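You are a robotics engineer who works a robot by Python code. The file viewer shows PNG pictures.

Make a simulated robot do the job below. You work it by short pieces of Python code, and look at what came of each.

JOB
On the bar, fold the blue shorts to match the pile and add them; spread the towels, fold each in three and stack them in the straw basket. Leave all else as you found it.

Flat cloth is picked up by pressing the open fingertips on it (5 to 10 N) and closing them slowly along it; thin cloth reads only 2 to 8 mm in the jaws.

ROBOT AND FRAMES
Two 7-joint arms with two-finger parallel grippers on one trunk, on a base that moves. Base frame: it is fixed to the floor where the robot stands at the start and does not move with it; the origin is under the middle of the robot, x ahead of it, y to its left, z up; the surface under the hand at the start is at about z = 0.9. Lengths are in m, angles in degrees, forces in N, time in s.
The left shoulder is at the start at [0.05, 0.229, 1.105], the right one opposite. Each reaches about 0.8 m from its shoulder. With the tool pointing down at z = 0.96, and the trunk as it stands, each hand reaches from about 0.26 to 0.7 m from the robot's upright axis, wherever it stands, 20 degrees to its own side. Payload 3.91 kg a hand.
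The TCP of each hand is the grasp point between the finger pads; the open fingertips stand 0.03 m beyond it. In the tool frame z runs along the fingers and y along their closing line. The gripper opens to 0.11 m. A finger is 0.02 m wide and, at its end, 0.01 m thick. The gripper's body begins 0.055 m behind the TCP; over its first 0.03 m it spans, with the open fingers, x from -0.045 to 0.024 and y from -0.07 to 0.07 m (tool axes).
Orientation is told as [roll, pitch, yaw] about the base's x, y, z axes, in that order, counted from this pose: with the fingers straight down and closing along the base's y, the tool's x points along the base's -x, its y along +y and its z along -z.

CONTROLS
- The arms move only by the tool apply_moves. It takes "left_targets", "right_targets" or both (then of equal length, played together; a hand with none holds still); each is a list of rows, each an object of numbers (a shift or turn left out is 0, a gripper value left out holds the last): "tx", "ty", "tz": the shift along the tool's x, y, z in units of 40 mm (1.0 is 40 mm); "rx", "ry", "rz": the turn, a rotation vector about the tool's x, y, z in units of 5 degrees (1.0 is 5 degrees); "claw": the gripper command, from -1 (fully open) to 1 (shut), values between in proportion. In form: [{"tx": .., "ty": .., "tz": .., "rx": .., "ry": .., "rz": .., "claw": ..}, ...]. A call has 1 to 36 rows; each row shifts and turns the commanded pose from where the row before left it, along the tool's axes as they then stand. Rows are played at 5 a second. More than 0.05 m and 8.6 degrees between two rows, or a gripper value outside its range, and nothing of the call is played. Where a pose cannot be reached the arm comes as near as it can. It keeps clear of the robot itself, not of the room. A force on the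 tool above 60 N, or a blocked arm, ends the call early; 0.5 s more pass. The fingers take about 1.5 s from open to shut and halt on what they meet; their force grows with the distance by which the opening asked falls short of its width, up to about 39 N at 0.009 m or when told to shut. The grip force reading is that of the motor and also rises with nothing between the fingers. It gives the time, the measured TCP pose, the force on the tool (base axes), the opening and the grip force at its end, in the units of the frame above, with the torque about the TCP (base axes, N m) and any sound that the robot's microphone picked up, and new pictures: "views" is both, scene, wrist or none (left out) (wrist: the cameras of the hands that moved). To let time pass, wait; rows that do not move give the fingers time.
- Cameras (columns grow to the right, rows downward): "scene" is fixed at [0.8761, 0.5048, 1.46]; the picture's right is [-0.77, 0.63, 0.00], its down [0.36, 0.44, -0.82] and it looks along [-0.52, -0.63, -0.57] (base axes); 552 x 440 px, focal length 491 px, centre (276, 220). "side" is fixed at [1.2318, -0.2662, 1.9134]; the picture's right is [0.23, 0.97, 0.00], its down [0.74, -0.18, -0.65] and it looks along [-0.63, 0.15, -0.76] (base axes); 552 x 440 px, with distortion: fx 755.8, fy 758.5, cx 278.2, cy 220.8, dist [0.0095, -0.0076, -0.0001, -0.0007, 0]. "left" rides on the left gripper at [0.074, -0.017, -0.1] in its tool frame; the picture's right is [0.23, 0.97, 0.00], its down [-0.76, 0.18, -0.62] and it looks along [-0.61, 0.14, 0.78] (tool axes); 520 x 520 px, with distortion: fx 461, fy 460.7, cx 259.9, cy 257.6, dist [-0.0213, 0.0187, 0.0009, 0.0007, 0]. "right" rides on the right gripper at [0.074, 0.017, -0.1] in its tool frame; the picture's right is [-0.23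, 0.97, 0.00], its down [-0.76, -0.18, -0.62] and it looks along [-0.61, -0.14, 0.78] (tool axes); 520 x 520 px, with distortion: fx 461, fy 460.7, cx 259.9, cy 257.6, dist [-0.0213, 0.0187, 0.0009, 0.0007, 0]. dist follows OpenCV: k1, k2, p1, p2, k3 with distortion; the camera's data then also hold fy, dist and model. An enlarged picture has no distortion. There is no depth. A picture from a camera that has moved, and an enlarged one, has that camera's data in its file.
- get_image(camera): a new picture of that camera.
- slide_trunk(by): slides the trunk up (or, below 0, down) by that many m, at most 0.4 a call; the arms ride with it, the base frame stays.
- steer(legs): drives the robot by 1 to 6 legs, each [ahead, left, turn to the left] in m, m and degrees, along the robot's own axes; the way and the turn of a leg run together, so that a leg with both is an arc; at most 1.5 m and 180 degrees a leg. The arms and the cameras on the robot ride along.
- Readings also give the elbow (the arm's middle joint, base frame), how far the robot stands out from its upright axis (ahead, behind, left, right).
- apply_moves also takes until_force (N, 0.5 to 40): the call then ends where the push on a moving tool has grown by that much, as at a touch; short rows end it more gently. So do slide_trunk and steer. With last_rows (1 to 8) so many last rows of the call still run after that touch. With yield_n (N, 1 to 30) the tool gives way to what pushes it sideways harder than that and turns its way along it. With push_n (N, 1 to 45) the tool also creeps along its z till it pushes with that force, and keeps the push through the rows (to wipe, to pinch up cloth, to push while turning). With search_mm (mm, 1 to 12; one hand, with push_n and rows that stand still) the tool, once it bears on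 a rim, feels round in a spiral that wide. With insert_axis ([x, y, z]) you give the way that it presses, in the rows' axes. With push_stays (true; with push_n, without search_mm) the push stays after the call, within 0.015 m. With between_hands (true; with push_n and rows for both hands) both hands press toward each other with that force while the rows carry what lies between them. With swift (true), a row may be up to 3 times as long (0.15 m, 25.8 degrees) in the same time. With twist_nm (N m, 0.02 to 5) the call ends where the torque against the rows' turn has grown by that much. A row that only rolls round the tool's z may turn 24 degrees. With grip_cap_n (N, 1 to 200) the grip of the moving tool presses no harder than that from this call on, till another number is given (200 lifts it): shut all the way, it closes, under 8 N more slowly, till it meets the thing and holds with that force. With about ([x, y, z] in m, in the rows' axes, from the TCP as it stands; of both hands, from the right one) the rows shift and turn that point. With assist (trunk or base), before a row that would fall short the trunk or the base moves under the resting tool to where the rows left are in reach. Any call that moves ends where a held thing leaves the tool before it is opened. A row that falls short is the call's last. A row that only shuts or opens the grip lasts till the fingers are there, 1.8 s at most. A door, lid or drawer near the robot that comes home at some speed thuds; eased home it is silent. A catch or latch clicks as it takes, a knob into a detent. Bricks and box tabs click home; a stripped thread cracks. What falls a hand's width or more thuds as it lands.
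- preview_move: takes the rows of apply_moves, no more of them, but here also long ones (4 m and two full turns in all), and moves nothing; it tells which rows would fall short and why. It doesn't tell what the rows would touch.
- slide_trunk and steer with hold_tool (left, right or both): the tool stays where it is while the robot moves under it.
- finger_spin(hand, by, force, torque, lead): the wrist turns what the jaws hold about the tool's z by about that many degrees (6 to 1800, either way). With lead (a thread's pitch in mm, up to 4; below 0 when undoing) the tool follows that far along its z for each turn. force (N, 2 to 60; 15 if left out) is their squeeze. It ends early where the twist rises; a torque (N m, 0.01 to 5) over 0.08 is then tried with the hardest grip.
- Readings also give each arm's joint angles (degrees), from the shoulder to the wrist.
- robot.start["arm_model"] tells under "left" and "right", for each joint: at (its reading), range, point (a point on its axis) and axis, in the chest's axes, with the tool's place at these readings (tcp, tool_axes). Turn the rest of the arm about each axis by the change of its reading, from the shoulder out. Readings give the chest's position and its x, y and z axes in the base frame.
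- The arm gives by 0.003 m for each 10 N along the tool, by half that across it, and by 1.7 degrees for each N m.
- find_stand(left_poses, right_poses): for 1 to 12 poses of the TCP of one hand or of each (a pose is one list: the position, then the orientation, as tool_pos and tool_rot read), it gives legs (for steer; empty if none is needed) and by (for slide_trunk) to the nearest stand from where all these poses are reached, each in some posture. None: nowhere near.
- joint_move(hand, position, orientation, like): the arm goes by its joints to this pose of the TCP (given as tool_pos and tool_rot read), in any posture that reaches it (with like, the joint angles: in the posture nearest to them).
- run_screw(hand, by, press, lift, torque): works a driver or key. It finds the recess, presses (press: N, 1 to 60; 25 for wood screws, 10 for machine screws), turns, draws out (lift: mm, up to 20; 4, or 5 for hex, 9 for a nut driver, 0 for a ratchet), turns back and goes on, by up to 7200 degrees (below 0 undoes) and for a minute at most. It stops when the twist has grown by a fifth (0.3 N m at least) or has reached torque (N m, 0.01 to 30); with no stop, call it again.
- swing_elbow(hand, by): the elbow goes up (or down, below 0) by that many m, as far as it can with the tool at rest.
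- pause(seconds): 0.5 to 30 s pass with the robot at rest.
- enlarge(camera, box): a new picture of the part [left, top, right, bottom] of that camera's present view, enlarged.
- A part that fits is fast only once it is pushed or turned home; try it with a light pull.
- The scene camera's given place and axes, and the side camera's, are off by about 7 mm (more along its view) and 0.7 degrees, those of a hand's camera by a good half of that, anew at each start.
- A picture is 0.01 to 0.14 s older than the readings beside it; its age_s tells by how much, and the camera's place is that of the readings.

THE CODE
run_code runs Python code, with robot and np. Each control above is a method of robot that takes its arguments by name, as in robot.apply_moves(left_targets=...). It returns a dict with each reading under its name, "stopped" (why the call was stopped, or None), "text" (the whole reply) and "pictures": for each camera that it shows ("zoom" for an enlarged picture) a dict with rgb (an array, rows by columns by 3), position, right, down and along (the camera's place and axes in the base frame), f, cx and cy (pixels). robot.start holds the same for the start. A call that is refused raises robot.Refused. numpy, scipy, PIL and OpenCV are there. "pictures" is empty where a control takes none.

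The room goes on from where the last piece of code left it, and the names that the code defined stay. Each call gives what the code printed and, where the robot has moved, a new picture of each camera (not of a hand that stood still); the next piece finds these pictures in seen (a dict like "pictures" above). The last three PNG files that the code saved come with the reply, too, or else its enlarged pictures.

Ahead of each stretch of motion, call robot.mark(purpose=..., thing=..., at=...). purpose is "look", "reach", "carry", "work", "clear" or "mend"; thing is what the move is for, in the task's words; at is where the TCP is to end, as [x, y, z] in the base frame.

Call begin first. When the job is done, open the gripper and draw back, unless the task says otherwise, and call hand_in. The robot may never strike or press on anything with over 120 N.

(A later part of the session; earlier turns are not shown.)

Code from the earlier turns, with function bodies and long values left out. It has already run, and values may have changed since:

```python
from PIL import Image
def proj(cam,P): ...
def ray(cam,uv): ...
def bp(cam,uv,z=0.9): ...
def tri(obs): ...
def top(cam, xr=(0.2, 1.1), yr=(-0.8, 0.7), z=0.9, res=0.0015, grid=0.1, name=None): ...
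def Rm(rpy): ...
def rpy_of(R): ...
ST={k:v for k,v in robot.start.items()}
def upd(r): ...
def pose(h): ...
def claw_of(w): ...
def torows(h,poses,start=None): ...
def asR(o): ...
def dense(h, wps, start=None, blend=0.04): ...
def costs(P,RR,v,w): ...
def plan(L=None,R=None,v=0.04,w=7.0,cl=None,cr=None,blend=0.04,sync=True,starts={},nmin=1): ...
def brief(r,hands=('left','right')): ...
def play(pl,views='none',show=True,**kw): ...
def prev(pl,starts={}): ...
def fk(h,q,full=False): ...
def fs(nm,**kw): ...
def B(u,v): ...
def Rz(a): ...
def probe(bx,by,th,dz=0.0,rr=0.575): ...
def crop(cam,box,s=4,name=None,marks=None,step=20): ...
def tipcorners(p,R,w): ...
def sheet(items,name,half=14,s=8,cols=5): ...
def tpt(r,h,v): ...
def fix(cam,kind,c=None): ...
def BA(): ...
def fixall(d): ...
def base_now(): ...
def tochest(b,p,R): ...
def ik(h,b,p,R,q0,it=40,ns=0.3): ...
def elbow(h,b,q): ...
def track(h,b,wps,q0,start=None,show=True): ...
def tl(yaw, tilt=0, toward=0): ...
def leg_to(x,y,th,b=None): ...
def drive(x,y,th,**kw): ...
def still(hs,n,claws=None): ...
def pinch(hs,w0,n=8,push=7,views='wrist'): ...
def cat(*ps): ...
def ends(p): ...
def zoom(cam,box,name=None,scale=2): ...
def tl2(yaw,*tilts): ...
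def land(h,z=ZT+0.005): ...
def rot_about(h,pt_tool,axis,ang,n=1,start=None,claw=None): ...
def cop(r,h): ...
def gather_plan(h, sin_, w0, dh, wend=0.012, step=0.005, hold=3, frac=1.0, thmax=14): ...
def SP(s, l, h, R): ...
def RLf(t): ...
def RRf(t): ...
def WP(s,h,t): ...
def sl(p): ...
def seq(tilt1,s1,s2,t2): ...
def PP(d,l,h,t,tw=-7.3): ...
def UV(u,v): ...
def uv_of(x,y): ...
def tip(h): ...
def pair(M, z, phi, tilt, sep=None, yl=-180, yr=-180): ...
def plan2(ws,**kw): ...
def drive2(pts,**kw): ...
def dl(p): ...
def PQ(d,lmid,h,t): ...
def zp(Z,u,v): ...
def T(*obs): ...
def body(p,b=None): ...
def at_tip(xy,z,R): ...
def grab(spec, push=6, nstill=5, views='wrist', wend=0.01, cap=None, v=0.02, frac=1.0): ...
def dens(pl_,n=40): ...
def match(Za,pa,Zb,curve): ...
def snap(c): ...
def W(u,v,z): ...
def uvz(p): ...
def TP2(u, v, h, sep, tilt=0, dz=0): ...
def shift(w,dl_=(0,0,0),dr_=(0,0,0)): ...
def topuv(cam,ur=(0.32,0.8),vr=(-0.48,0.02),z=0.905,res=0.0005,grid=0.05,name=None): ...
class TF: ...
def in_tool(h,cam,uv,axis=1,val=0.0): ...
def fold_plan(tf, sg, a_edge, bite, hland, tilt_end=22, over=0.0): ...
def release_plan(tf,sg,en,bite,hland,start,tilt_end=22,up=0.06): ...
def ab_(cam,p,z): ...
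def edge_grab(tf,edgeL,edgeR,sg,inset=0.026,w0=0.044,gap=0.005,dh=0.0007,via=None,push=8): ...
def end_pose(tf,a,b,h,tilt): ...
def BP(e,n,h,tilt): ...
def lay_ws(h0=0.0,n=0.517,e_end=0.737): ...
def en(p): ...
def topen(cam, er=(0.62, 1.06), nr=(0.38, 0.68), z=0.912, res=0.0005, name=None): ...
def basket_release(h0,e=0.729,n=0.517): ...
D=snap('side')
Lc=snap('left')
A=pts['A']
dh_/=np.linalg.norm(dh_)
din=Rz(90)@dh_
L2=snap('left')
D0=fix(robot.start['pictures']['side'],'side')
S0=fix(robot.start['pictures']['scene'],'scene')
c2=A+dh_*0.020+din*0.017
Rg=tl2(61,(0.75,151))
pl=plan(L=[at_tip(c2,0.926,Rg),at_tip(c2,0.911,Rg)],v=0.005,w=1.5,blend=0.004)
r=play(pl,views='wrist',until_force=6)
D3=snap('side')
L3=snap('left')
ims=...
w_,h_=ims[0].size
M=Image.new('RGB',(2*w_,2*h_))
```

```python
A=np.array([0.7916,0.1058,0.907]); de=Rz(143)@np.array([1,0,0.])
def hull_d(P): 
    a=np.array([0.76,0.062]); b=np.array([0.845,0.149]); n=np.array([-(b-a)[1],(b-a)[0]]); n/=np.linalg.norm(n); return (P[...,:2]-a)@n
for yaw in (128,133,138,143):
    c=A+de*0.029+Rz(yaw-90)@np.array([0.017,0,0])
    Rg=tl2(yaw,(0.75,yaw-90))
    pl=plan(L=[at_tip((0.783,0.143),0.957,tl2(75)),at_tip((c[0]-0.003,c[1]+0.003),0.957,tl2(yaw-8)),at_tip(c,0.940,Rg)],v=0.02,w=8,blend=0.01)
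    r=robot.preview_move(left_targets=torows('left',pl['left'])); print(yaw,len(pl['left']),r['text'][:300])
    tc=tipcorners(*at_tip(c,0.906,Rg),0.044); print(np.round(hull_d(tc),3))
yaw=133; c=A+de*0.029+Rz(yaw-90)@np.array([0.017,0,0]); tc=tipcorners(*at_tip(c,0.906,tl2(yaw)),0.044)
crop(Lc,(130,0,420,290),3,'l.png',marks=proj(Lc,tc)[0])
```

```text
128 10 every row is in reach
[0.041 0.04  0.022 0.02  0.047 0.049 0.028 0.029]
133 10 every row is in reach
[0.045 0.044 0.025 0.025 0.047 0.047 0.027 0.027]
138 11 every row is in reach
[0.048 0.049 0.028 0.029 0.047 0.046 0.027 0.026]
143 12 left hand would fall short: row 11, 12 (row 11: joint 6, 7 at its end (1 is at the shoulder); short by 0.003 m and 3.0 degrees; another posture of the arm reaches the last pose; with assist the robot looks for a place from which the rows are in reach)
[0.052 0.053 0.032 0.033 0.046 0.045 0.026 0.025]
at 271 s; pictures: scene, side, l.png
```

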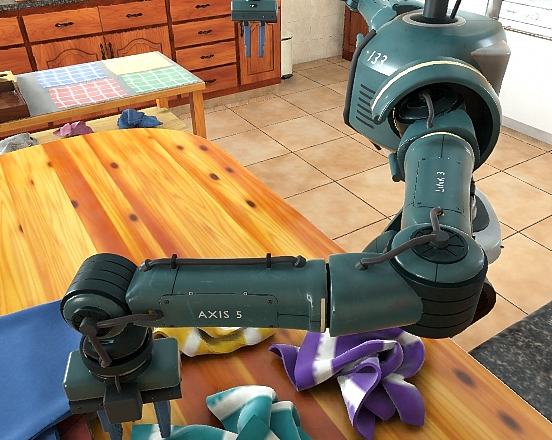

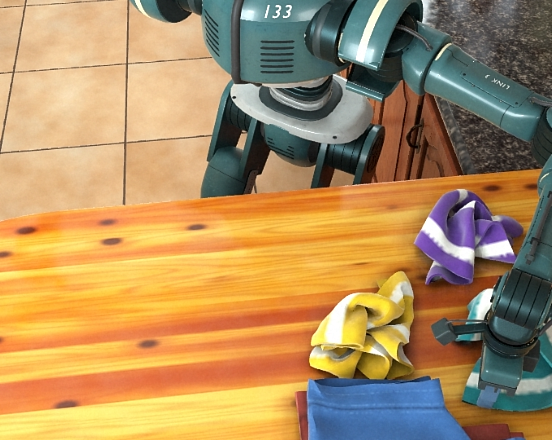

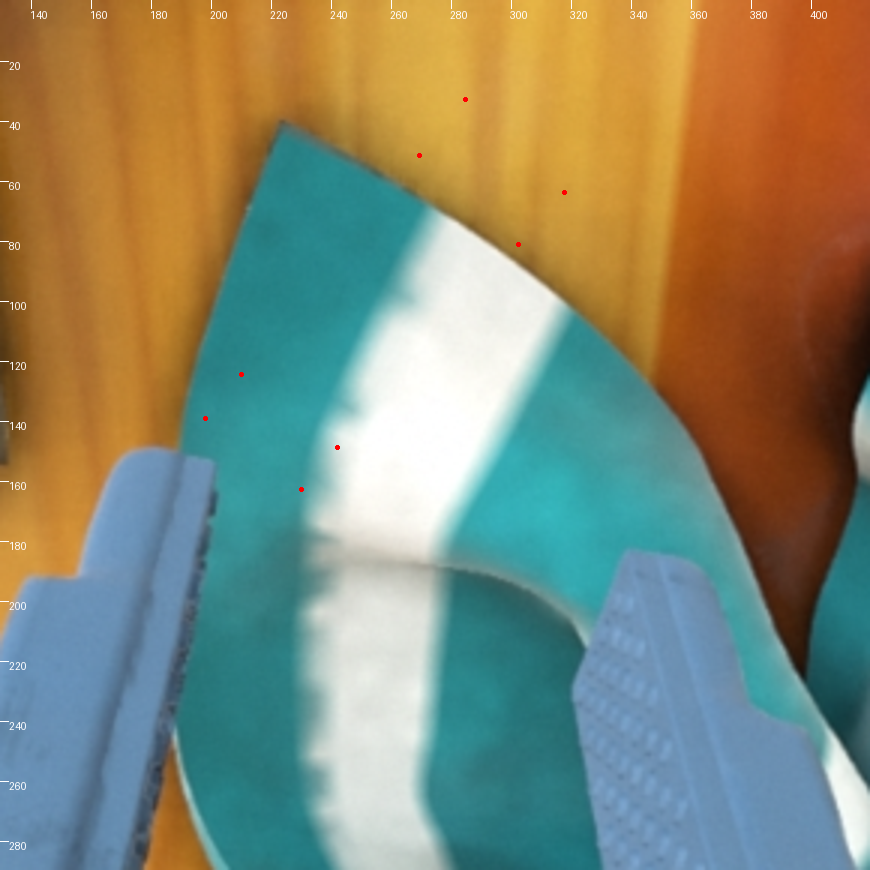

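```python
yaw=135; c=A+de*0.031+Rz(yaw-90)@np.array([0.017,0,0]); Rg=tl2(yaw,(0.75,yaw-90))
robot.mark(purpose='mend',thing='teal towel',at=[float(c[0]),float(c[1]),0.94])
pl=plan(L=[at_tip((0.786,0.142),0.955,tl2(68)),at_tip((c[0]-0.001,c[1]+0.002),0.956,tl2(yaw-10)),at_tip(c,0.942,Rg)],v=0.018,w=8,blend=0.008)
r=play(pl)
assert not r['stopped']
r=play(plan(L=[at_tip(c,0.912,Rg)],v=0.006),views='wrist',until_force=5)
print(r['left_moment'])
```

```text
t=275.0 stopped=None
 left p=[0.779, 0.1359, 0.971] r=[-0.8, 0.0, 135.0] F=[-0.2, -0.5, 0.1] w=0.0438 g=0.0 j=[23, 63, 5, 84, 59, -114, 171]
 base [0.1026, 0.0038, -44.5] chest [0.1028, 0.0076, 1.1674]
  > left joints allow a turn about the tool's z of: [350.0, 0.0]
  > stops so far: 2, the hardest at 105 N
t=276.7 stopped=None
 left p=[0.7788, 0.1368, 0.9419] r=[-0.7, 0.0, 135.1] F=[-0.4, -0.2, 0.3] w=0.0438 g=0.0 j=[18, 62, 6, 84, 58, -111, 170]
 base [0.1026, 0.0038, -44.5] chest [0.1029, 0.0076, 1.1674]
  > left joints allow a turn about the tool's z of: [350.0, 0.0]
  > stops so far: 2, the hardest at 105 N
[0.03, -0.05, 0.03]
at 277 s; pictures: scene, left, side
```

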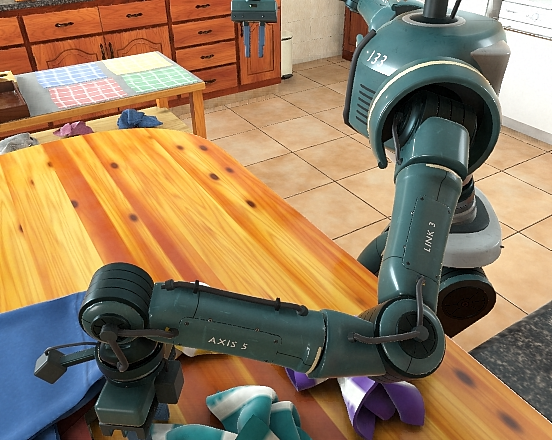

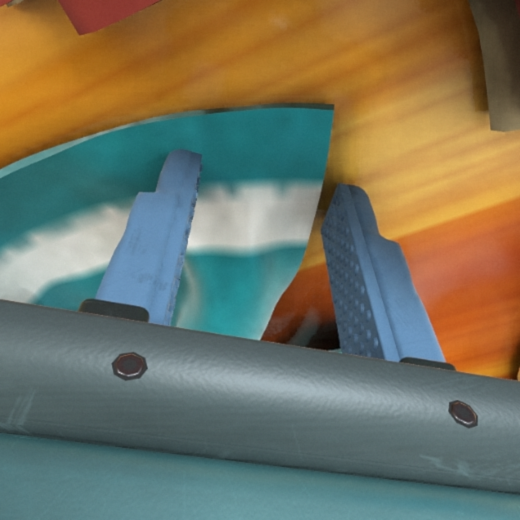

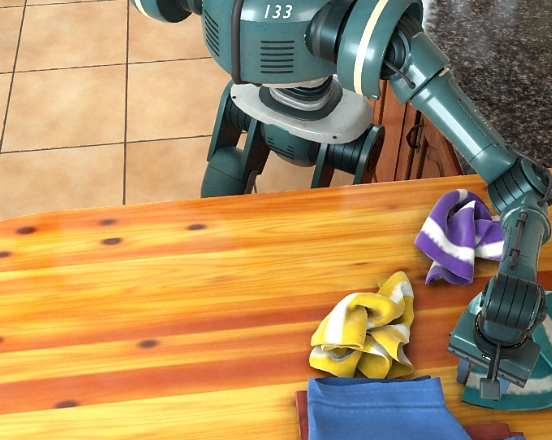

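```python
print(ST['left_elbow'])
robot.mark(purpose='reach',thing='teal towel',at=[float(c[0]),float(c[1]),0.935])
def pinch(spec,push=8,nstill=5,wend=0.009,cap=20,views='wrist'):
    # spec[h]=(sign of inner finger, dh)
    pl={h:gather_plan(h,s[0],ST[h+'_grip_width'],s[1],wend=wend,thmax=12,hold=3) for h,s in spec.items()}
    n=max(len(v) for v in pl.values())
    for h in pl: pl[h]=[(*pose(h),None)]*(nstill+n-len(pl[h]))+pl[h]
    return play(pl,push_n=push,views=views,grip_cap_n=cap)
r=pinch({'left':(-1,0.0007)})
print(ST['left_elbow'])
```

```text
[0.5359, 0.287, 1.035]
t=280.2 stopped=None
 left p=[0.7901, 0.1482, 0.9388] r=[-2.5, 0.4, 135.0] F=[0.3, -1.1, 8.7] w=0.0051 g=20.7 j=[18, 62, 6, 82, 56, -108, 168]
 base [0.1026, 0.0038, -44.5] chest [0.1021, 0.0073, 1.1674]
  > left joints allow a turn about the tool's z of: [340.0, -10.0]
  > stops so far: 2, the hardest at 105 N
[0.5358, 0.2889, 1.0379]
at 280 s; pictures: scene, left, side
```

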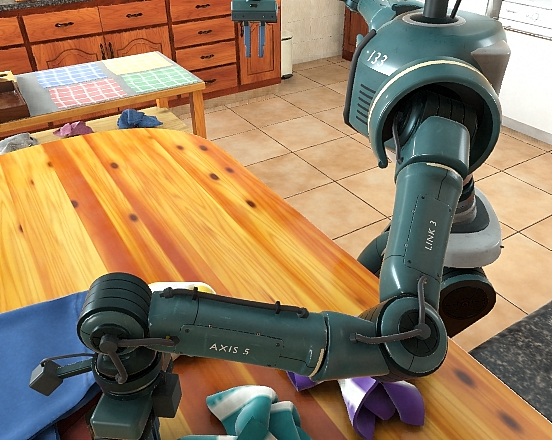

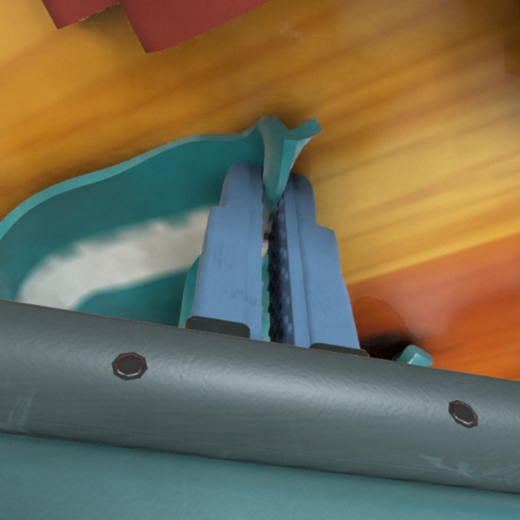

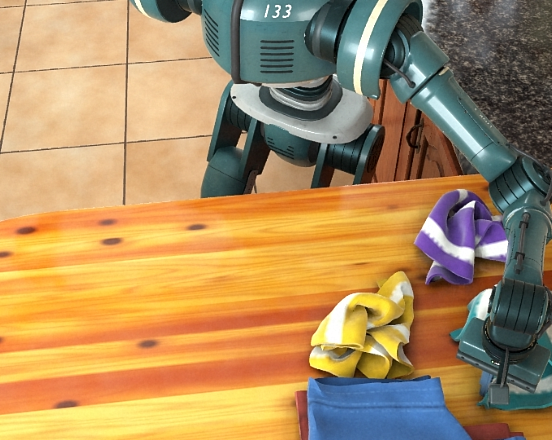

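```python
ws=[at_tip((0.782,0.158),0.97,tl2(132)),
    at_tip((0.755,0.185),1.08,tl2(105,(8,5))),
    at_tip((0.725,0.20),1.21,tl2(65,(20,5))),
    at_tip((0.69,0.17),1.35,tl2(20,(32,0))),
    at_tip((0.60,0.04),1.395,tl2(-25,(33,-20))),
    at_tip((0.517,-0.195),1.36,tl2(-70,(24,-45)))]
pl=plan(L=ws,v=0.035,w=8,cl=1,blend=0.04)
print(len(pl['left']))
rows=torows('left',pl['left']); 
r=robot.preview_move(left_targets=rows[:36]); print(r['text'])
```

```text
30
left hand would fall short: row 8, 9, 10, 11, 12, 13, 14, 15, 16, 17, 18, 27, 28, 29, 30 (row 8: joint 1, 6 at its end (1 is at the shoulder); short by 0.012 m and 4.0 degrees; another posture of the arm reaches the last pose; with assist the robot looks for a place from which the rows are in reach)
at 280 s; pictures: scene, side
```

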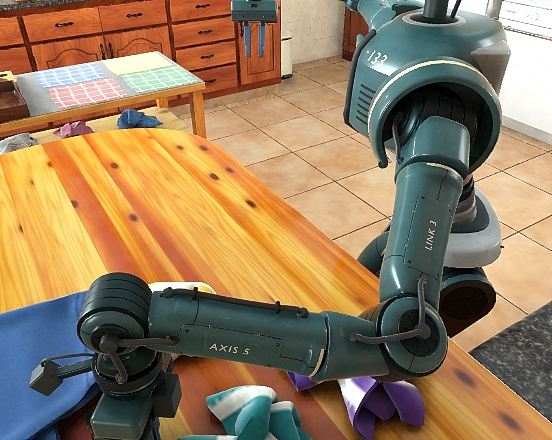

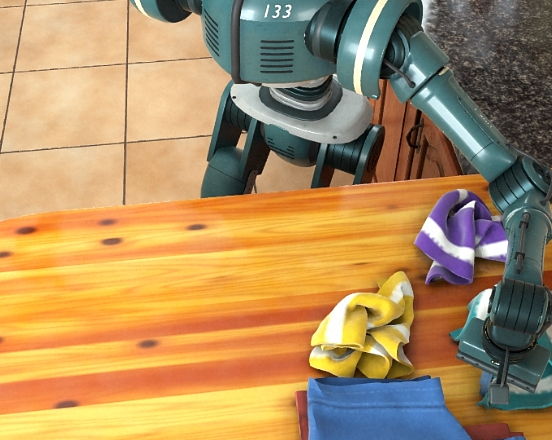

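```python
def trial(ws,**kw):
    pl=plan(L=ws,v=0.035,w=8,cl=1,blend=0.04); r=prev(pl); return pl
for t in ((4,22,42,58,55,42),(4,20,38,50,45,32),(6,25,45,65,60,50)):
    ws=[at_tip((0.782,0.158),0.97,tl2(130,(t[0],-20))),
    at_tip((0.76,0.18),1.08,tl2(105,(t[1],-15))),
    at_tip((0.745,0.19),1.21,tl2(70,(t[2],-12))),
    at_tip((0.72,0.16),1.35,tl2(30,(t[3],-15))),
    at_tip((0.63,0.03),1.395,tl2(-15,(t[4],-35))),
    at_tip((0.53,-0.19),1.36,tl2(-60,(t[5],-60)))]
    pl=trial(ws)
    track('left',base_now(),ws,ST['left_joint angles'],start=pose('left'))
```

```text
29 rows: every row is in reach
  left [0.78  0.159 1.   ] [ -2.   3. 130.] q [  12   71   13   87   67 -109  166] err 0.000 0.0 elbow [0.53 0.32 1.08]
  left [0.749 0.183 1.108] [-19.  11. 103.] q [ -16   73   55  105   70 -110  145] err 0.000 0.0 elbow [0.5  0.35 1.09]
  left [0.725 0.194 1.232] [-42.  -5.  72.] q [ -25   78   81  112   69 -111  110] err 0.000 0.0 elbow [0.5  0.36 1.13]
  left [0.695 0.167 1.366] [-49. -37.  47.] q [ -18   93   87  108   70 -111   75] err 0.000 0.0 elbow [0.52 0.34 1.2 ]
  left [0.61  0.044 1.412] [-26. -50.  -3.] q [ -10  109   77  106   95 -103   60] err 0.000 0.0 elbow [0.52 0.32 1.29]
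  left [ 0.52  -0.173  1.382] [ -0. -42. -60.] q [-24 137  75  97 115 -82  40] err 0.000 0.0 elbow [0.51 0.2  1.39]
29 rows: every row is in reach
  left [0.78  0.159 1.   ] [ -2.   3. 130.] q [  12   71   13   87   67 -109  166] err 0.000 0.0 elbow [0.53 0.32 1.08]
  left [0.75  0.183 1.108] [-17.  10. 103.] q [ -14   75   52  103   70 -112  145] err 0.000 0.0 elbow [0.51 0.35 1.1 ]
  left [0.727 0.194 1.234] [-38.  -5.  72.] q [ -27   81   81  108   71 -113  111] err 0.000 0.0 elbow [0.51 0.36 1.14]
  left [0.698 0.166 1.369] [-40. -33.  42.] q [   9   99   54  101   78 -111   76] err 0.006 1.1 elbow [0.51 0.35 1.23]
  left [0.613 0.042 1.416] [-19. -42.  -8.] q [ 10 121  46  97 110 -97  54] err 0.000 0.0 elbow [0.47 0.33 1.34]
  left [ 0.522 -0.176  1.385] [  0. -32. -60.] q [-21 144  67  87 125 -87  32] err 0.000 0.0 elbow [0.49 0.18 1.41]
29 rows: every row is in reach
  left [0.779 0.159 1.   ] [ -3.   5. 130.] q [   8   70   17   89   66 -108  167] err 0.000 0.0 elbow [0.53 0.32 1.07]
  left [0.748 0.183 1.107] [-22.  12. 103.] q [ -17   71   57  107   68 -109  144] err 0.000 0.0 elbow [0.5  0.36 1.08]
  left [0.724 0.194 1.231] [-45.  -6.  72.] q [ -26   76   82  114   68 -109  110] err 0.000 0.0 elbow [0.5  0.37 1.12]
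  left [0.694 0.167 1.363] [-57. -40.  52.] q [ -21   88   90  114   67 -105   76] err 0.000 0.0 elbow [0.52 0.35 1.18]
  left [0.609 0.045 1.41 ] [-31. -54.   1.] q [ -13  106   82  111   91 -102   61] err 0.000 0.0 elbow [0.52 0.32 1.27]
  left [ 0.519 -0.17   1.379] [  0. -50. -60.] q [-24 133  77 104 108 -77  45] err 0.000 0.0 elbow [0.52 0.22 1.37]
at 280 s; pictures: scene, side
```

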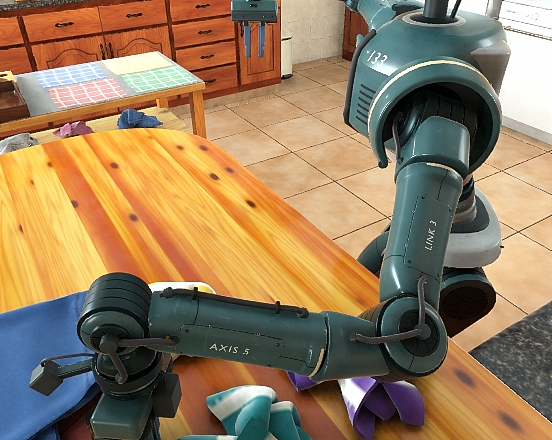

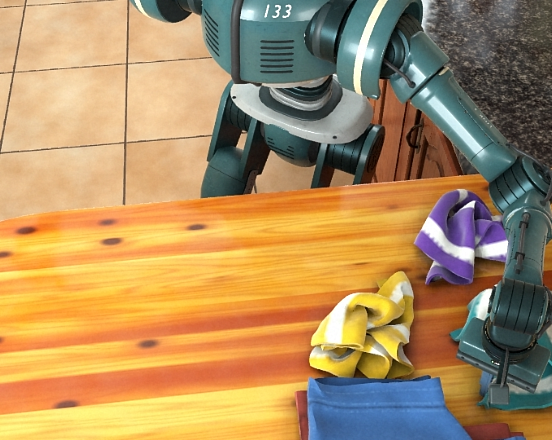

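```python
ws=[at_tip((0.788,0.150),0.95,tl2(128)),at_tip((0.788,0.152),1.0,tl2(100)),at_tip((0.788,0.152),1.05,tl2(65,(4,-20)))]
track('left',base_now(),ws,ST['left_joint angles'],start=pose('left'))
pl=plan(L=ws,v=0.03,w=8,cl=1,blend=0.02); r=prev(pl)
if 'short' not in r['text']:
    robot.mark(purpose='carry',thing='teal towel',at=[0.517,-0.195,1.39])
    r=play(pl,views='wrist'); print(ST['left_elbow'])
```

```text
left [0.788 0.15  0.98 ] [  0.   0. 128.] q [  22   68    3   81   65 -111  162] err 0.000 0.0 elbow [0.54 0.3  1.07]
  left [0.788 0.152 1.03 ] [  0.   0. 100.] q [  38   80  -18   80   78 -108  138] err 0.000 0.0 elbow [0.55 0.31 1.13]
  left [0.786 0.153 1.08 ] [-4. -0. 65.] q [  54   84  -30   82   81 -109  104] err 0.000 0.0 elbow [0.55 0.32 1.16]
11 rows: every row is in reach
t=283.0 stopped=None
 left p=[0.7881, 0.1529, 1.0748] r=[-3.3, -0.1, 65.1] F=[-0.5, -0.1, -0.4] w=0.0048 g=19.6 j=[48, 80, -21, 81, 77, -112, 103]
 base [0.1026, 0.0038, -44.5] chest [0.103, 0.0076, 1.1668]
  > left joints allow a turn about the tool's z of: [270.0, -70.0]
  > stops so far: 2, the hardest at 105 N
[0.5531, 0.312, 1.1379]
at 283 s; pictures: scene, left, side
```

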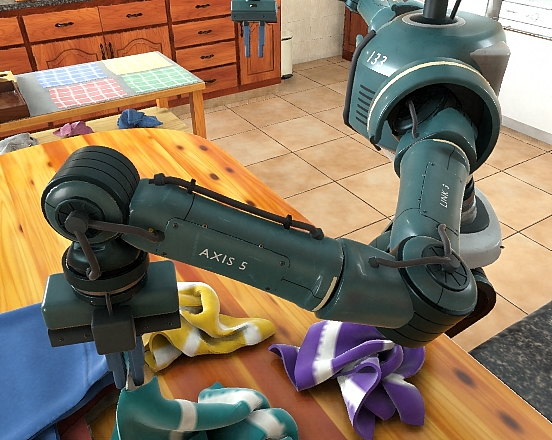

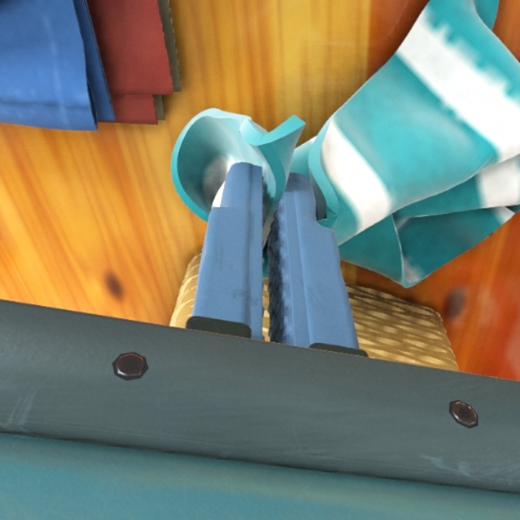

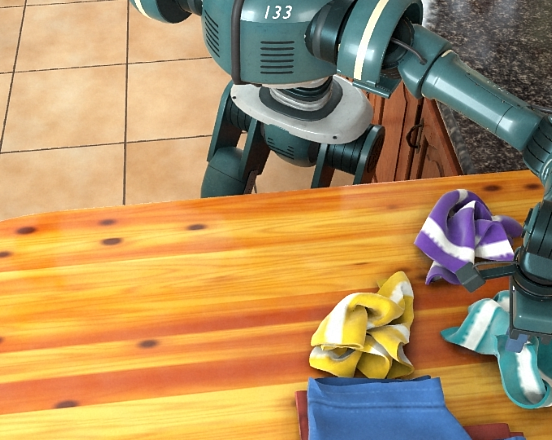

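```python
for t,xs in (((18,28,30,26,22),0.0),((15,24,26,22,22),0.0),((22,34,36,30,24),0.01)):
    ws=[at_tip((0.79+xs,0.14),1.15,tl2(45,(t[0],-20))),
    at_tip((0.77+xs,0.12),1.26,tl2(20,(t[1],-20))),
    at_tip((0.72+xs,0.09),1.36,tl2(-5,(t[2],-25))),
    at_tip((0.62,0.0),1.39,tl2(-35,(t[3],-35))),
    at_tip((0.517,-0.195),1.36,tl2(-70,(t[4],-45)))]
    pl=trial(ws)
    track('left',base_now(),ws,ST['left_joint angles'],start=pose('left'))
```

```text
21 rows: every row is in reach
  left [0.781 0.143 1.179] [-16.  -8.  46.] q [  75   83  -36   87   77 -113   86] err 0.000 0.0 elbow [0.55 0.32 1.17]
  left [0.757 0.125 1.286] [-19. -21.  24.] q [ 144   78  -96   86   82 -113   66] err 0.000 0.0 elbow [0.54 0.31 1.23]
  left [0.706 0.096 1.386] [-11. -28.  -2.] q [ 168   63 -118   78   97 -113   45] err 0.002 0.2 elbow [0.52 0.29 1.32]
  left [0.609 0.008 1.417] [  0. -26. -35.] q [ 168   51 -116   81  115 -113   35] err 0.005 0.6 elbow [0.5  0.26 1.37]
  left [ 0.509 -0.187  1.388] [ 10. -20. -72.] q [ 148   28  -99   76  120 -105   24] err 0.000 0.0 elbow [0.5  0.12 1.41]
21 rows: every row is in reach
  left [0.783 0.143 1.179] [-14.  -6.  46.] q [  98   83  -61   84   80 -113   86] err 0.000 0.0 elbow [0.55 0.31 1.18]
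  left [0.759 0.124 1.287] [-16. -18.  23.] q [ 153   75 -108   82   86 -113   65] err 0.000 0.0 elbow [0.54 0.31 1.25]
  left [0.708 0.096 1.387] [ -9. -24.  -3.] q [ 168   60 -122   73  100 -113   44] err 0.007 0.7 elbow [0.51 0.29 1.33]
  left [0.611 0.006 1.418] [  0. -22. -35.] q [ 168   48 -119   77  118 -113   33] err 0.010 1.3 elbow [0.49 0.25 1.38]
  left [ 0.509 -0.187  1.388] [ 10. -20. -72.] q [ 149   28 -100   76  120 -105   24] err 0.000 0.0 elbow [0.49 0.12 1.41]
22 rows: every row is in reach
  left [0.789 0.144 1.178] [-20.  -9.  47.] q [  65   85  -26   89   76 -109   86] err 0.000 0.0 elbow [0.54 0.32 1.17]
  left [0.764 0.126 1.285] [-23. -25.  25.] q [ 114   80  -62   90   74 -113   65] err 0.000 0.0 elbow [0.55 0.31 1.2 ]
  left [0.714 0.097 1.384] [-14. -34.  -1.] q [ 161   68 -105   82   89 -113   46] err 0.000 0.0 elbow [0.53 0.3  1.29]
  left [0.608 0.009 1.416] [ -0. -30. -35.] q [ 166   54 -110   84  111 -113   37] err 0.000 0.0 elbow [0.5  0.26 1.36]
  left [ 0.508 -0.186  1.387] [ 11. -22. -72.] q [ 148   29  -98   78  118 -105   25] err 0.000 0.0 elbow [0.5  0.12 1.4 ]
at 283 s; pictures: scene, side
```

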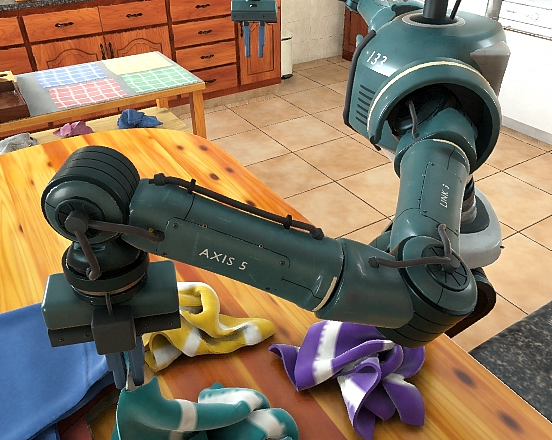

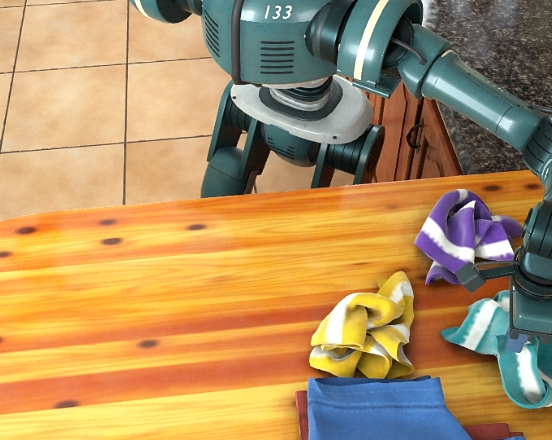

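```python
ws=[at_tip((0.797,0.145),1.15,tl2(45,(22,-20))),
    at_tip((0.775,0.13),1.26,tl2(20,(34,-20))),
    at_tip((0.725,0.105),1.37,tl2(-5,(38,-25))),
    at_tip((0.62,0.0),1.395,tl2(-35,(32,-35))),
    at_tip((0.517,-0.195),1.36,tl2(-70,(24,-45)))]
pl=plan(L=ws,v=0.028,w=7,cl=1,blend=0.04); r=prev(pl); assert 'short' not in r['text']
r=play(pl,views='wrist')
assert not r['stopped']
zoom('scene',(130,0,480,330),'s.png',2); zoom('side',(130,60,430,300),'d.png',2)
```

```text
27 rows: every row is in reach
t=289.0 stopped=None
 left p=[0.5068, -0.1861, 1.3876] r=[10.8, -21.9, -72.1] F=[-0.4, 0.4, -0.3] w=0.0045 g=18.4 j=[146, 28, -96, 78, 116, -105, 26]
 base [0.1026, 0.0038, -44.5] chest [0.1028, 0.0076, 1.1676]
  > left joints allow a turn about the tool's z of: [200.0, -160.0]
  > stops so far: 2, the hardest at 105 N
at 290 s; pictures: scene, left, side, s.png, d.png
```

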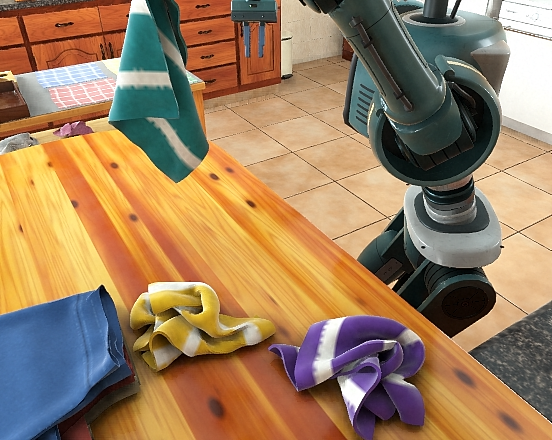

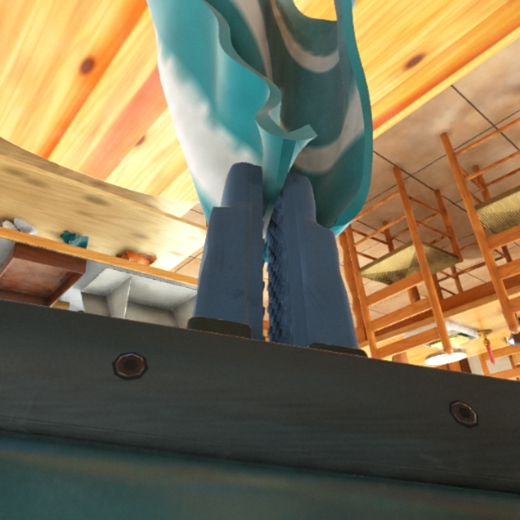

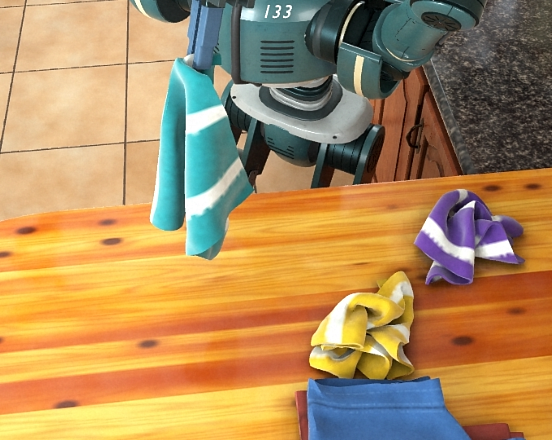

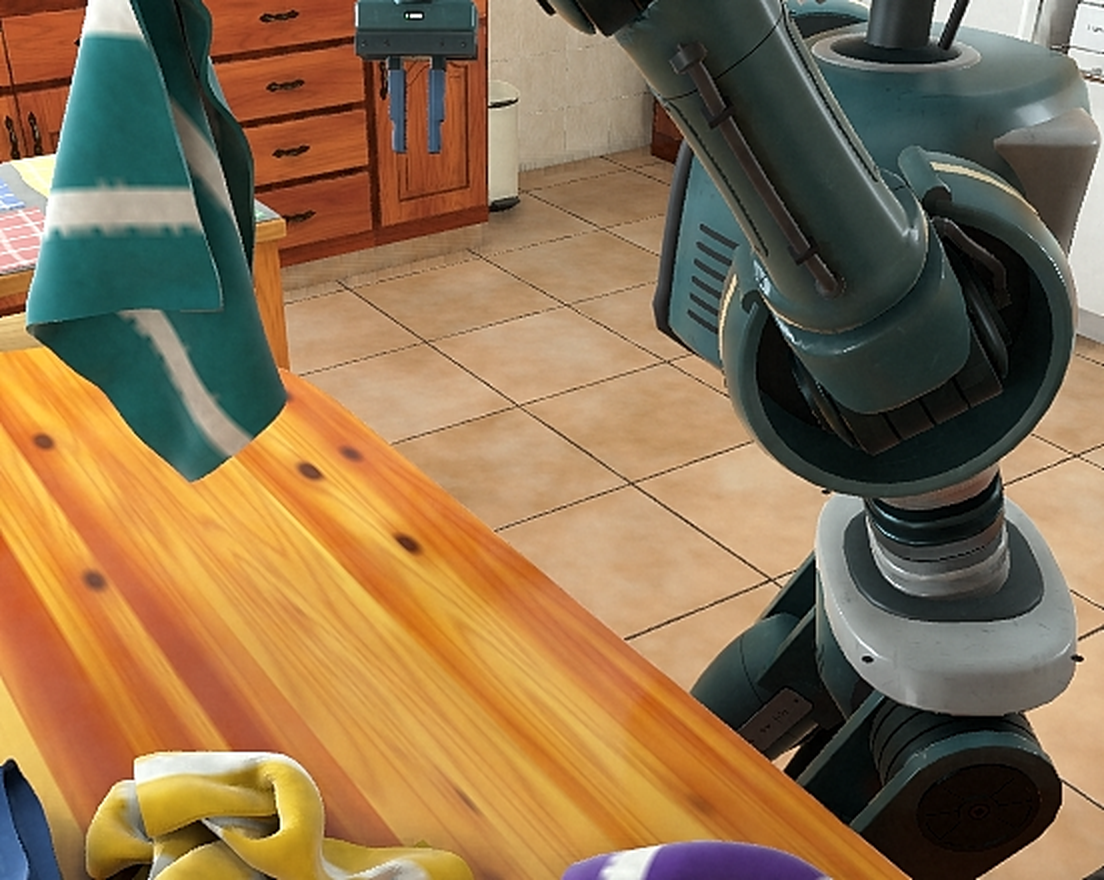

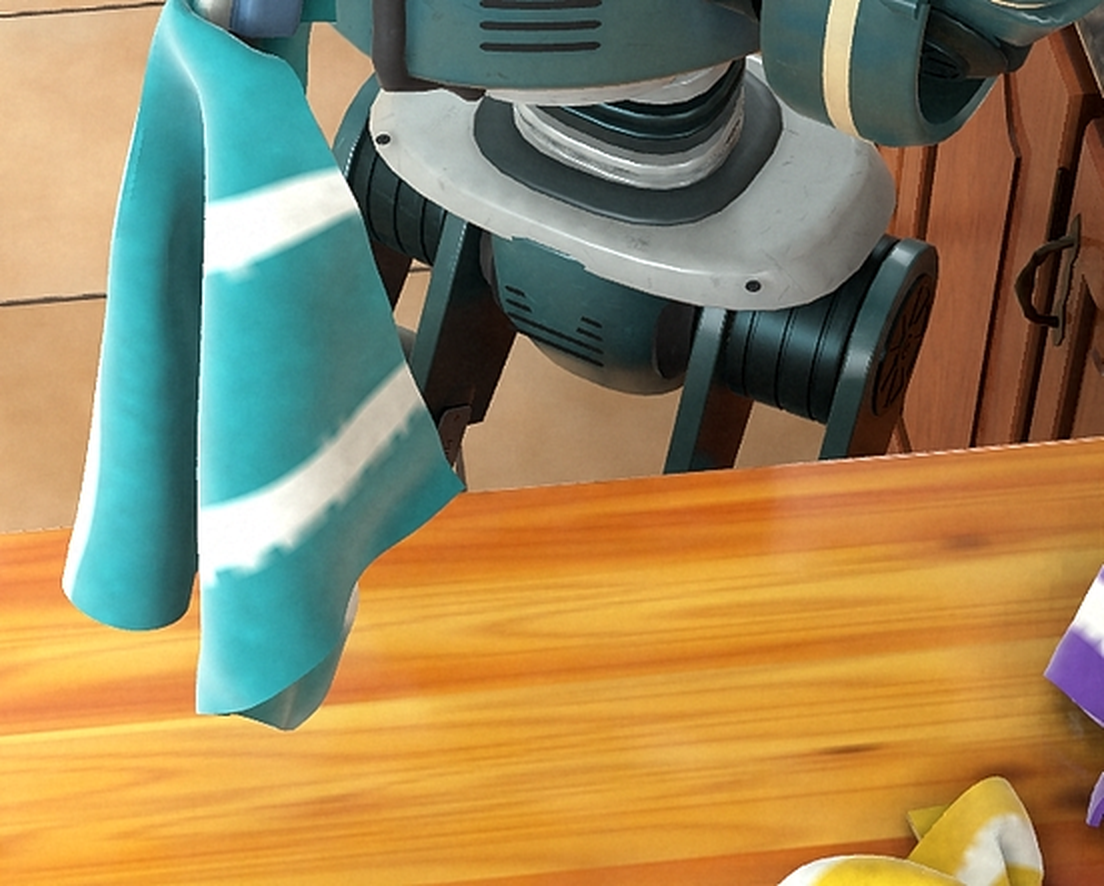

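```python
Zs0=zoom('scene',(130,0,480,330)); Zd0=zoom('side',(130,60,430,300))
tp=tip('left'); print(tp)
for nm,s_,d_ in [('D',(221,308),(465,489)),('st3lo',(203,225),(422,402)),('st3hi',(192,188),(406,363)),('st2lo',(143,35),(358,208)),('fold',(28,328),(198,713)),('C',(193,482),(288,730))]:
    p,e=T(zp(Zs0,*s_),zp(Zd0,*d_)); print(nm,p,e,np.round(p-tp,3))
zoom('scene',(90,0,240,190),'s.png',2); zoom('side',(140,40,280,270),'d.png',2); zoom('left',(120,0,420,260),'l.png',2)
```

```text
[ 0.51552762 -0.1948316   1.36025795]
D [ 0.5496 -0.1381  1.1664] 5.2 [ 0.034  0.057 -0.194]
st3lo [ 0.5465 -0.1515  1.2109] 4.3 [ 0.031  0.043 -0.149]
st3hi [ 0.5471 -0.1565  1.2311] 3.6 [ 0.032  0.038 -0.129]
st2lo [ 0.5551 -0.1702  1.3105] 2.0 [ 0.04   0.025 -0.05 ]
fold [ 0.6182 -0.249   1.1421] 1.2 [ 0.103 -0.054 -0.218]
C [ 0.5426 -0.2125  1.0235] 2.5 [ 0.027 -0.018 -0.337]
at 294 s; pictures: s.png, d.png, l.png
```

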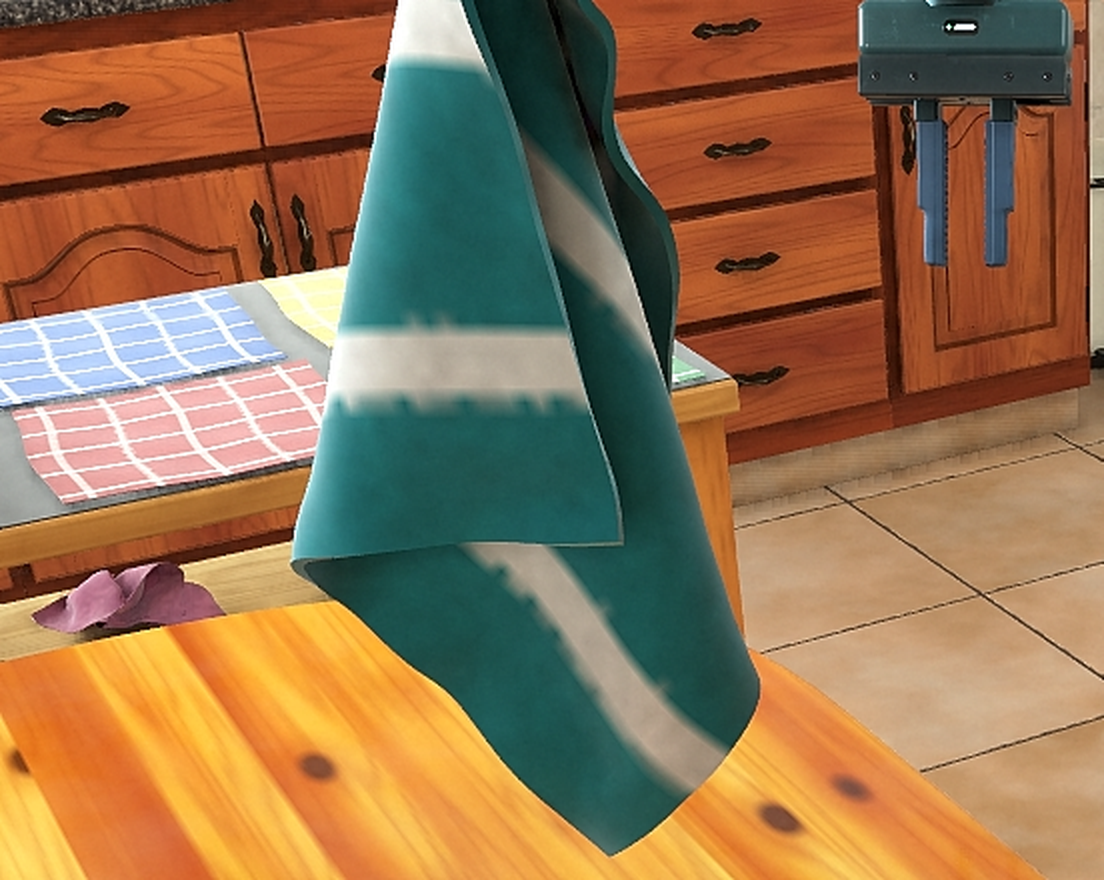

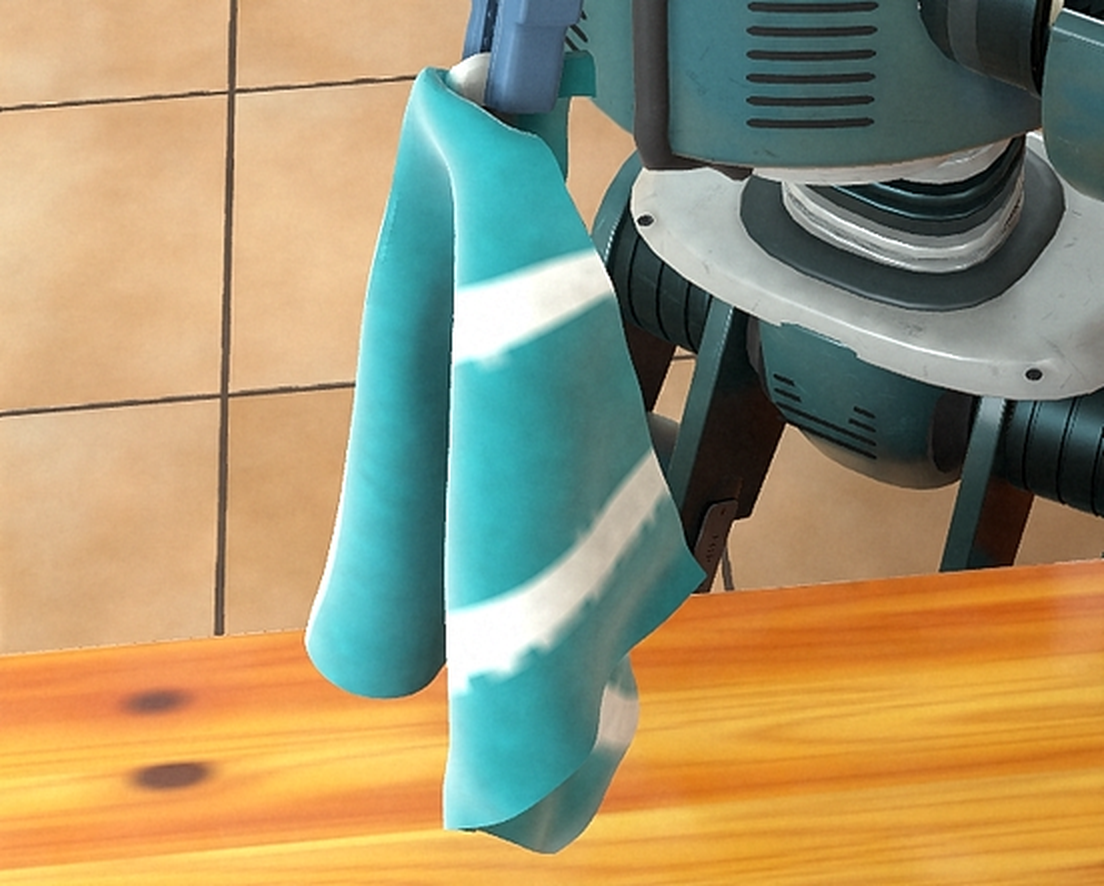

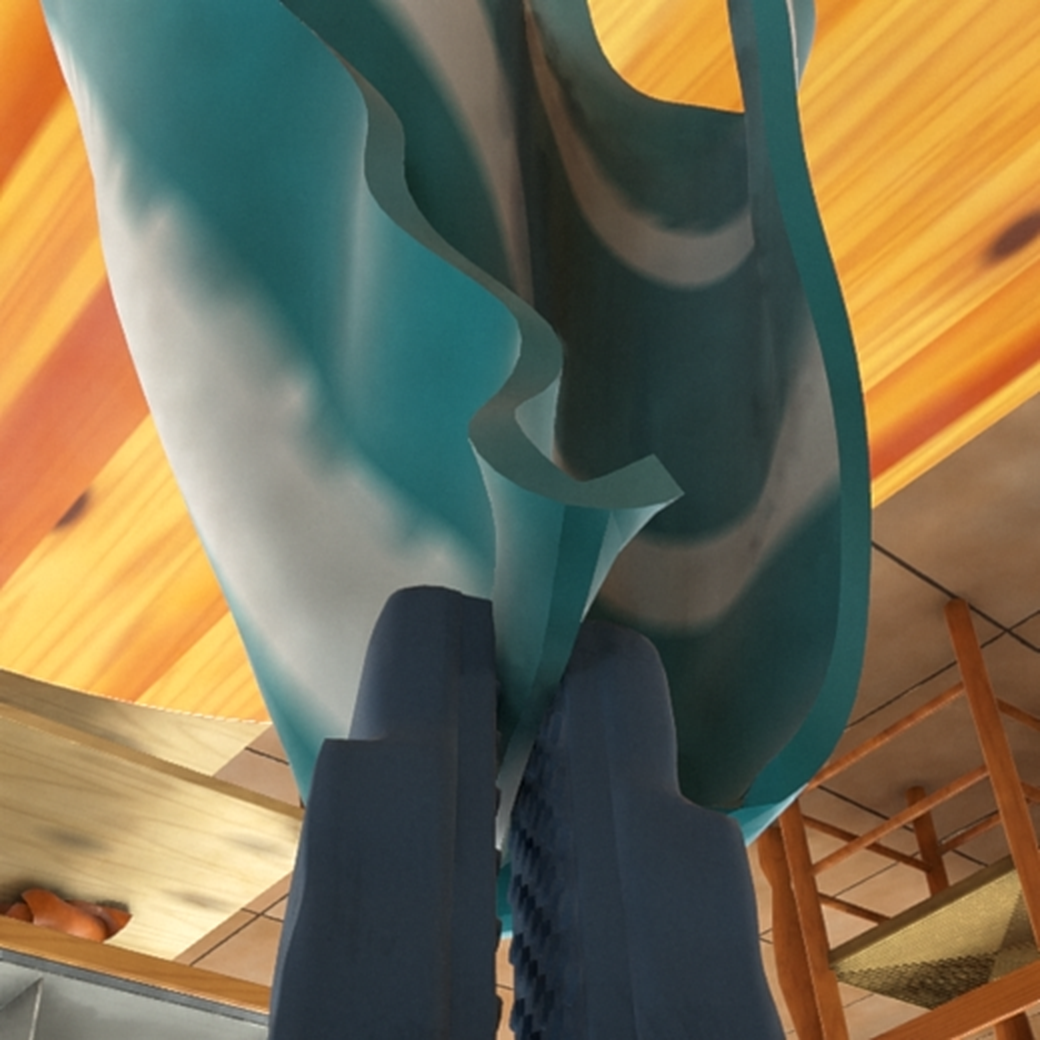

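```python
robot.mark(purpose='carry',thing='teal towel',at=[0.52,-0.13,1.39])
r=drive2([(*UV(0.085,-0.10),-40),(*UV(0.095,-0.22),-6.2)])
print(tip('left'))
b=base_now()
for xy,t,tw in (((0.52,-0.13),22,-7),((0.47,-0.13),22,-30),((0.45,-0.15),22,-50),((0.45,-0.15),15,-50),((0.43,-0.15),18,-60)):
    print(xy,t,tw)
    ws=[at_tip(xy,1.34,tl2(y_,(t,tw))) for y_ in (-130,-228)]
    track('left',b,ws,ST['left_joint angles'],start=pose('left'))
```

```text
legs [[0.0542, -0.1027, 4.5], [0.0451, -0.1136, 33.8]] took 8.6
t=297.6 stopped=None
 left p=[0.5122, -0.1265, 1.3873] r=[10.8, -21.8, -34.1] F=[-0.4, -0.6, -0.6] w=0.0045 g=18.7 j=[146, 28, -96, 78, 116, -105, 26]
 right p=[0.4166, -0.6395, 1.1191] r=[0.2, 19.9, -95.2] F=[0.2, 0.5, -0.1] w=0.0218 g=0.0 j=[127, 79, -108, 101, -61, 99, -65]
 base [0.0716, -0.2213, -6.3] chest [0.0742, -0.2224, 1.1677]
  > stops so far: 2, the hardest at 105 N
 uv [ 0.095 -0.212]
[ 0.52441364 -0.12798057  1.35993881]
(0.52, -0.13) 22 -7
  left [ 0.509 -0.129  1.368] [  19.   12. -128.] q [ 144   29  -95   81  117 -105  -70] err 0.000 0.0 elbow [0.33 0.12 1.39]
  left [ 0.509 -0.129  1.368] [-15.  16. 130.] q [ 141   29  -90   81  114 -108 -166] err 0.000 0.0 elbow [0.34 0.11 1.39]
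(0.47, -0.13) 22 -30
  left [ 0.46  -0.124  1.368] [  22.    4. -129.] q [ 143   36  -86   89  122 -104  -61] err 0.000 0.0 elbow [0.32 0.15 1.38]
  left [ 0.46  -0.124  1.368] [ -7.  21. 131.] q [ 139   36  -81   89  120 -107 -158] err 0.000 0.0 elbow [0.33 0.15 1.37]
(0.45, -0.15) 22 -50
  left [ 0.443 -0.141  1.368] [  22.   -4. -131.] q [ 139   36  -81   90  126 -103  -56] err 0.000 0.0 elbow [0.33 0.15 1.37]
  left [ 0.443 -0.141  1.368] [  1.  22. 132.] q [ 135   35  -75   90  123 -106 -152] err 0.000 0.0 elbow [0.35 0.14 1.36]
(0.45, -0.15) 15 -50
  left [ 0.445 -0.144  1.369] [  15.   -3. -130.] q [ 141   32  -86   84  130 -108  -59] err 0.000 0.0 elbow [0.33 0.13 1.38]
  left [ 0.445 -0.144  1.369] [  1.  15. 132.] q [ 138   31  -80   84  127 -110 -155] err 0.000 0.0 elbow [0.34 0.13 1.37]
(0.43, -0.15) 18 -60
  left [ 0.425 -0.142  1.369] [  17.   -6. -131.] q [ 140   35  -81   88  131 -106  -54] err 0.000 0.0 elbow [0.33 0.14 1.37]
  left [ 0.425 -0.142  1.369] [  4.  18. 133.] q [ 136   34  -75   88  128 -109 -150] err 0.000 0.0 elbow [0.35 0.14 1.36]
at 298 s; pictures: scene, right, left, side
```

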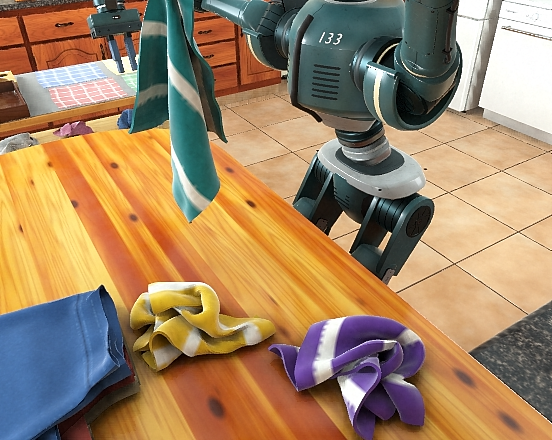

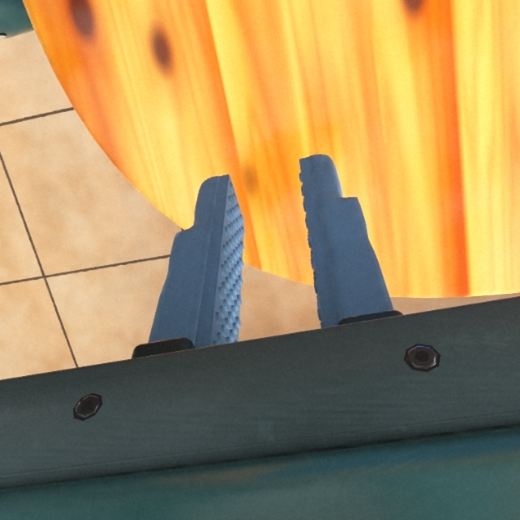

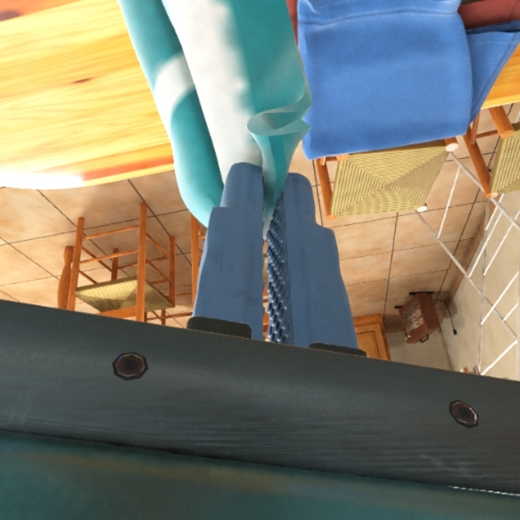

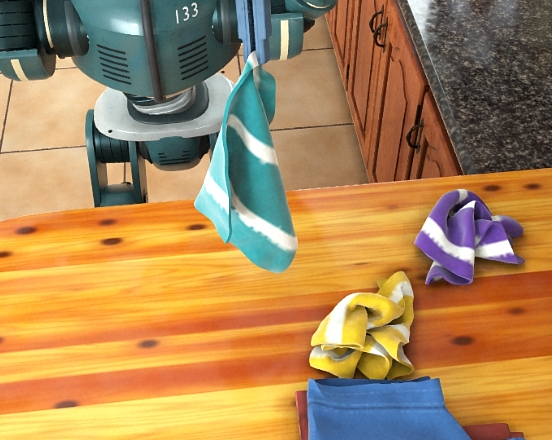

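```python
import time
Za=zoom('side',(170,30,330,290)); time.sleep(0.7)
Zs0=zoom('scene',(90,0,280,240),'s.png',2); Zd0=zoom('side',(170,30,330,290),'d.png',2); Zl0=zoom('left',(100,0,400,260),'l.png',2)
print(np.abs(Za['rgb'].astype(int)-Zd0['rgb']).mean())
```

```text
7.073304816741366
at 303 s; pictures: s.png, d.png, l.png
```

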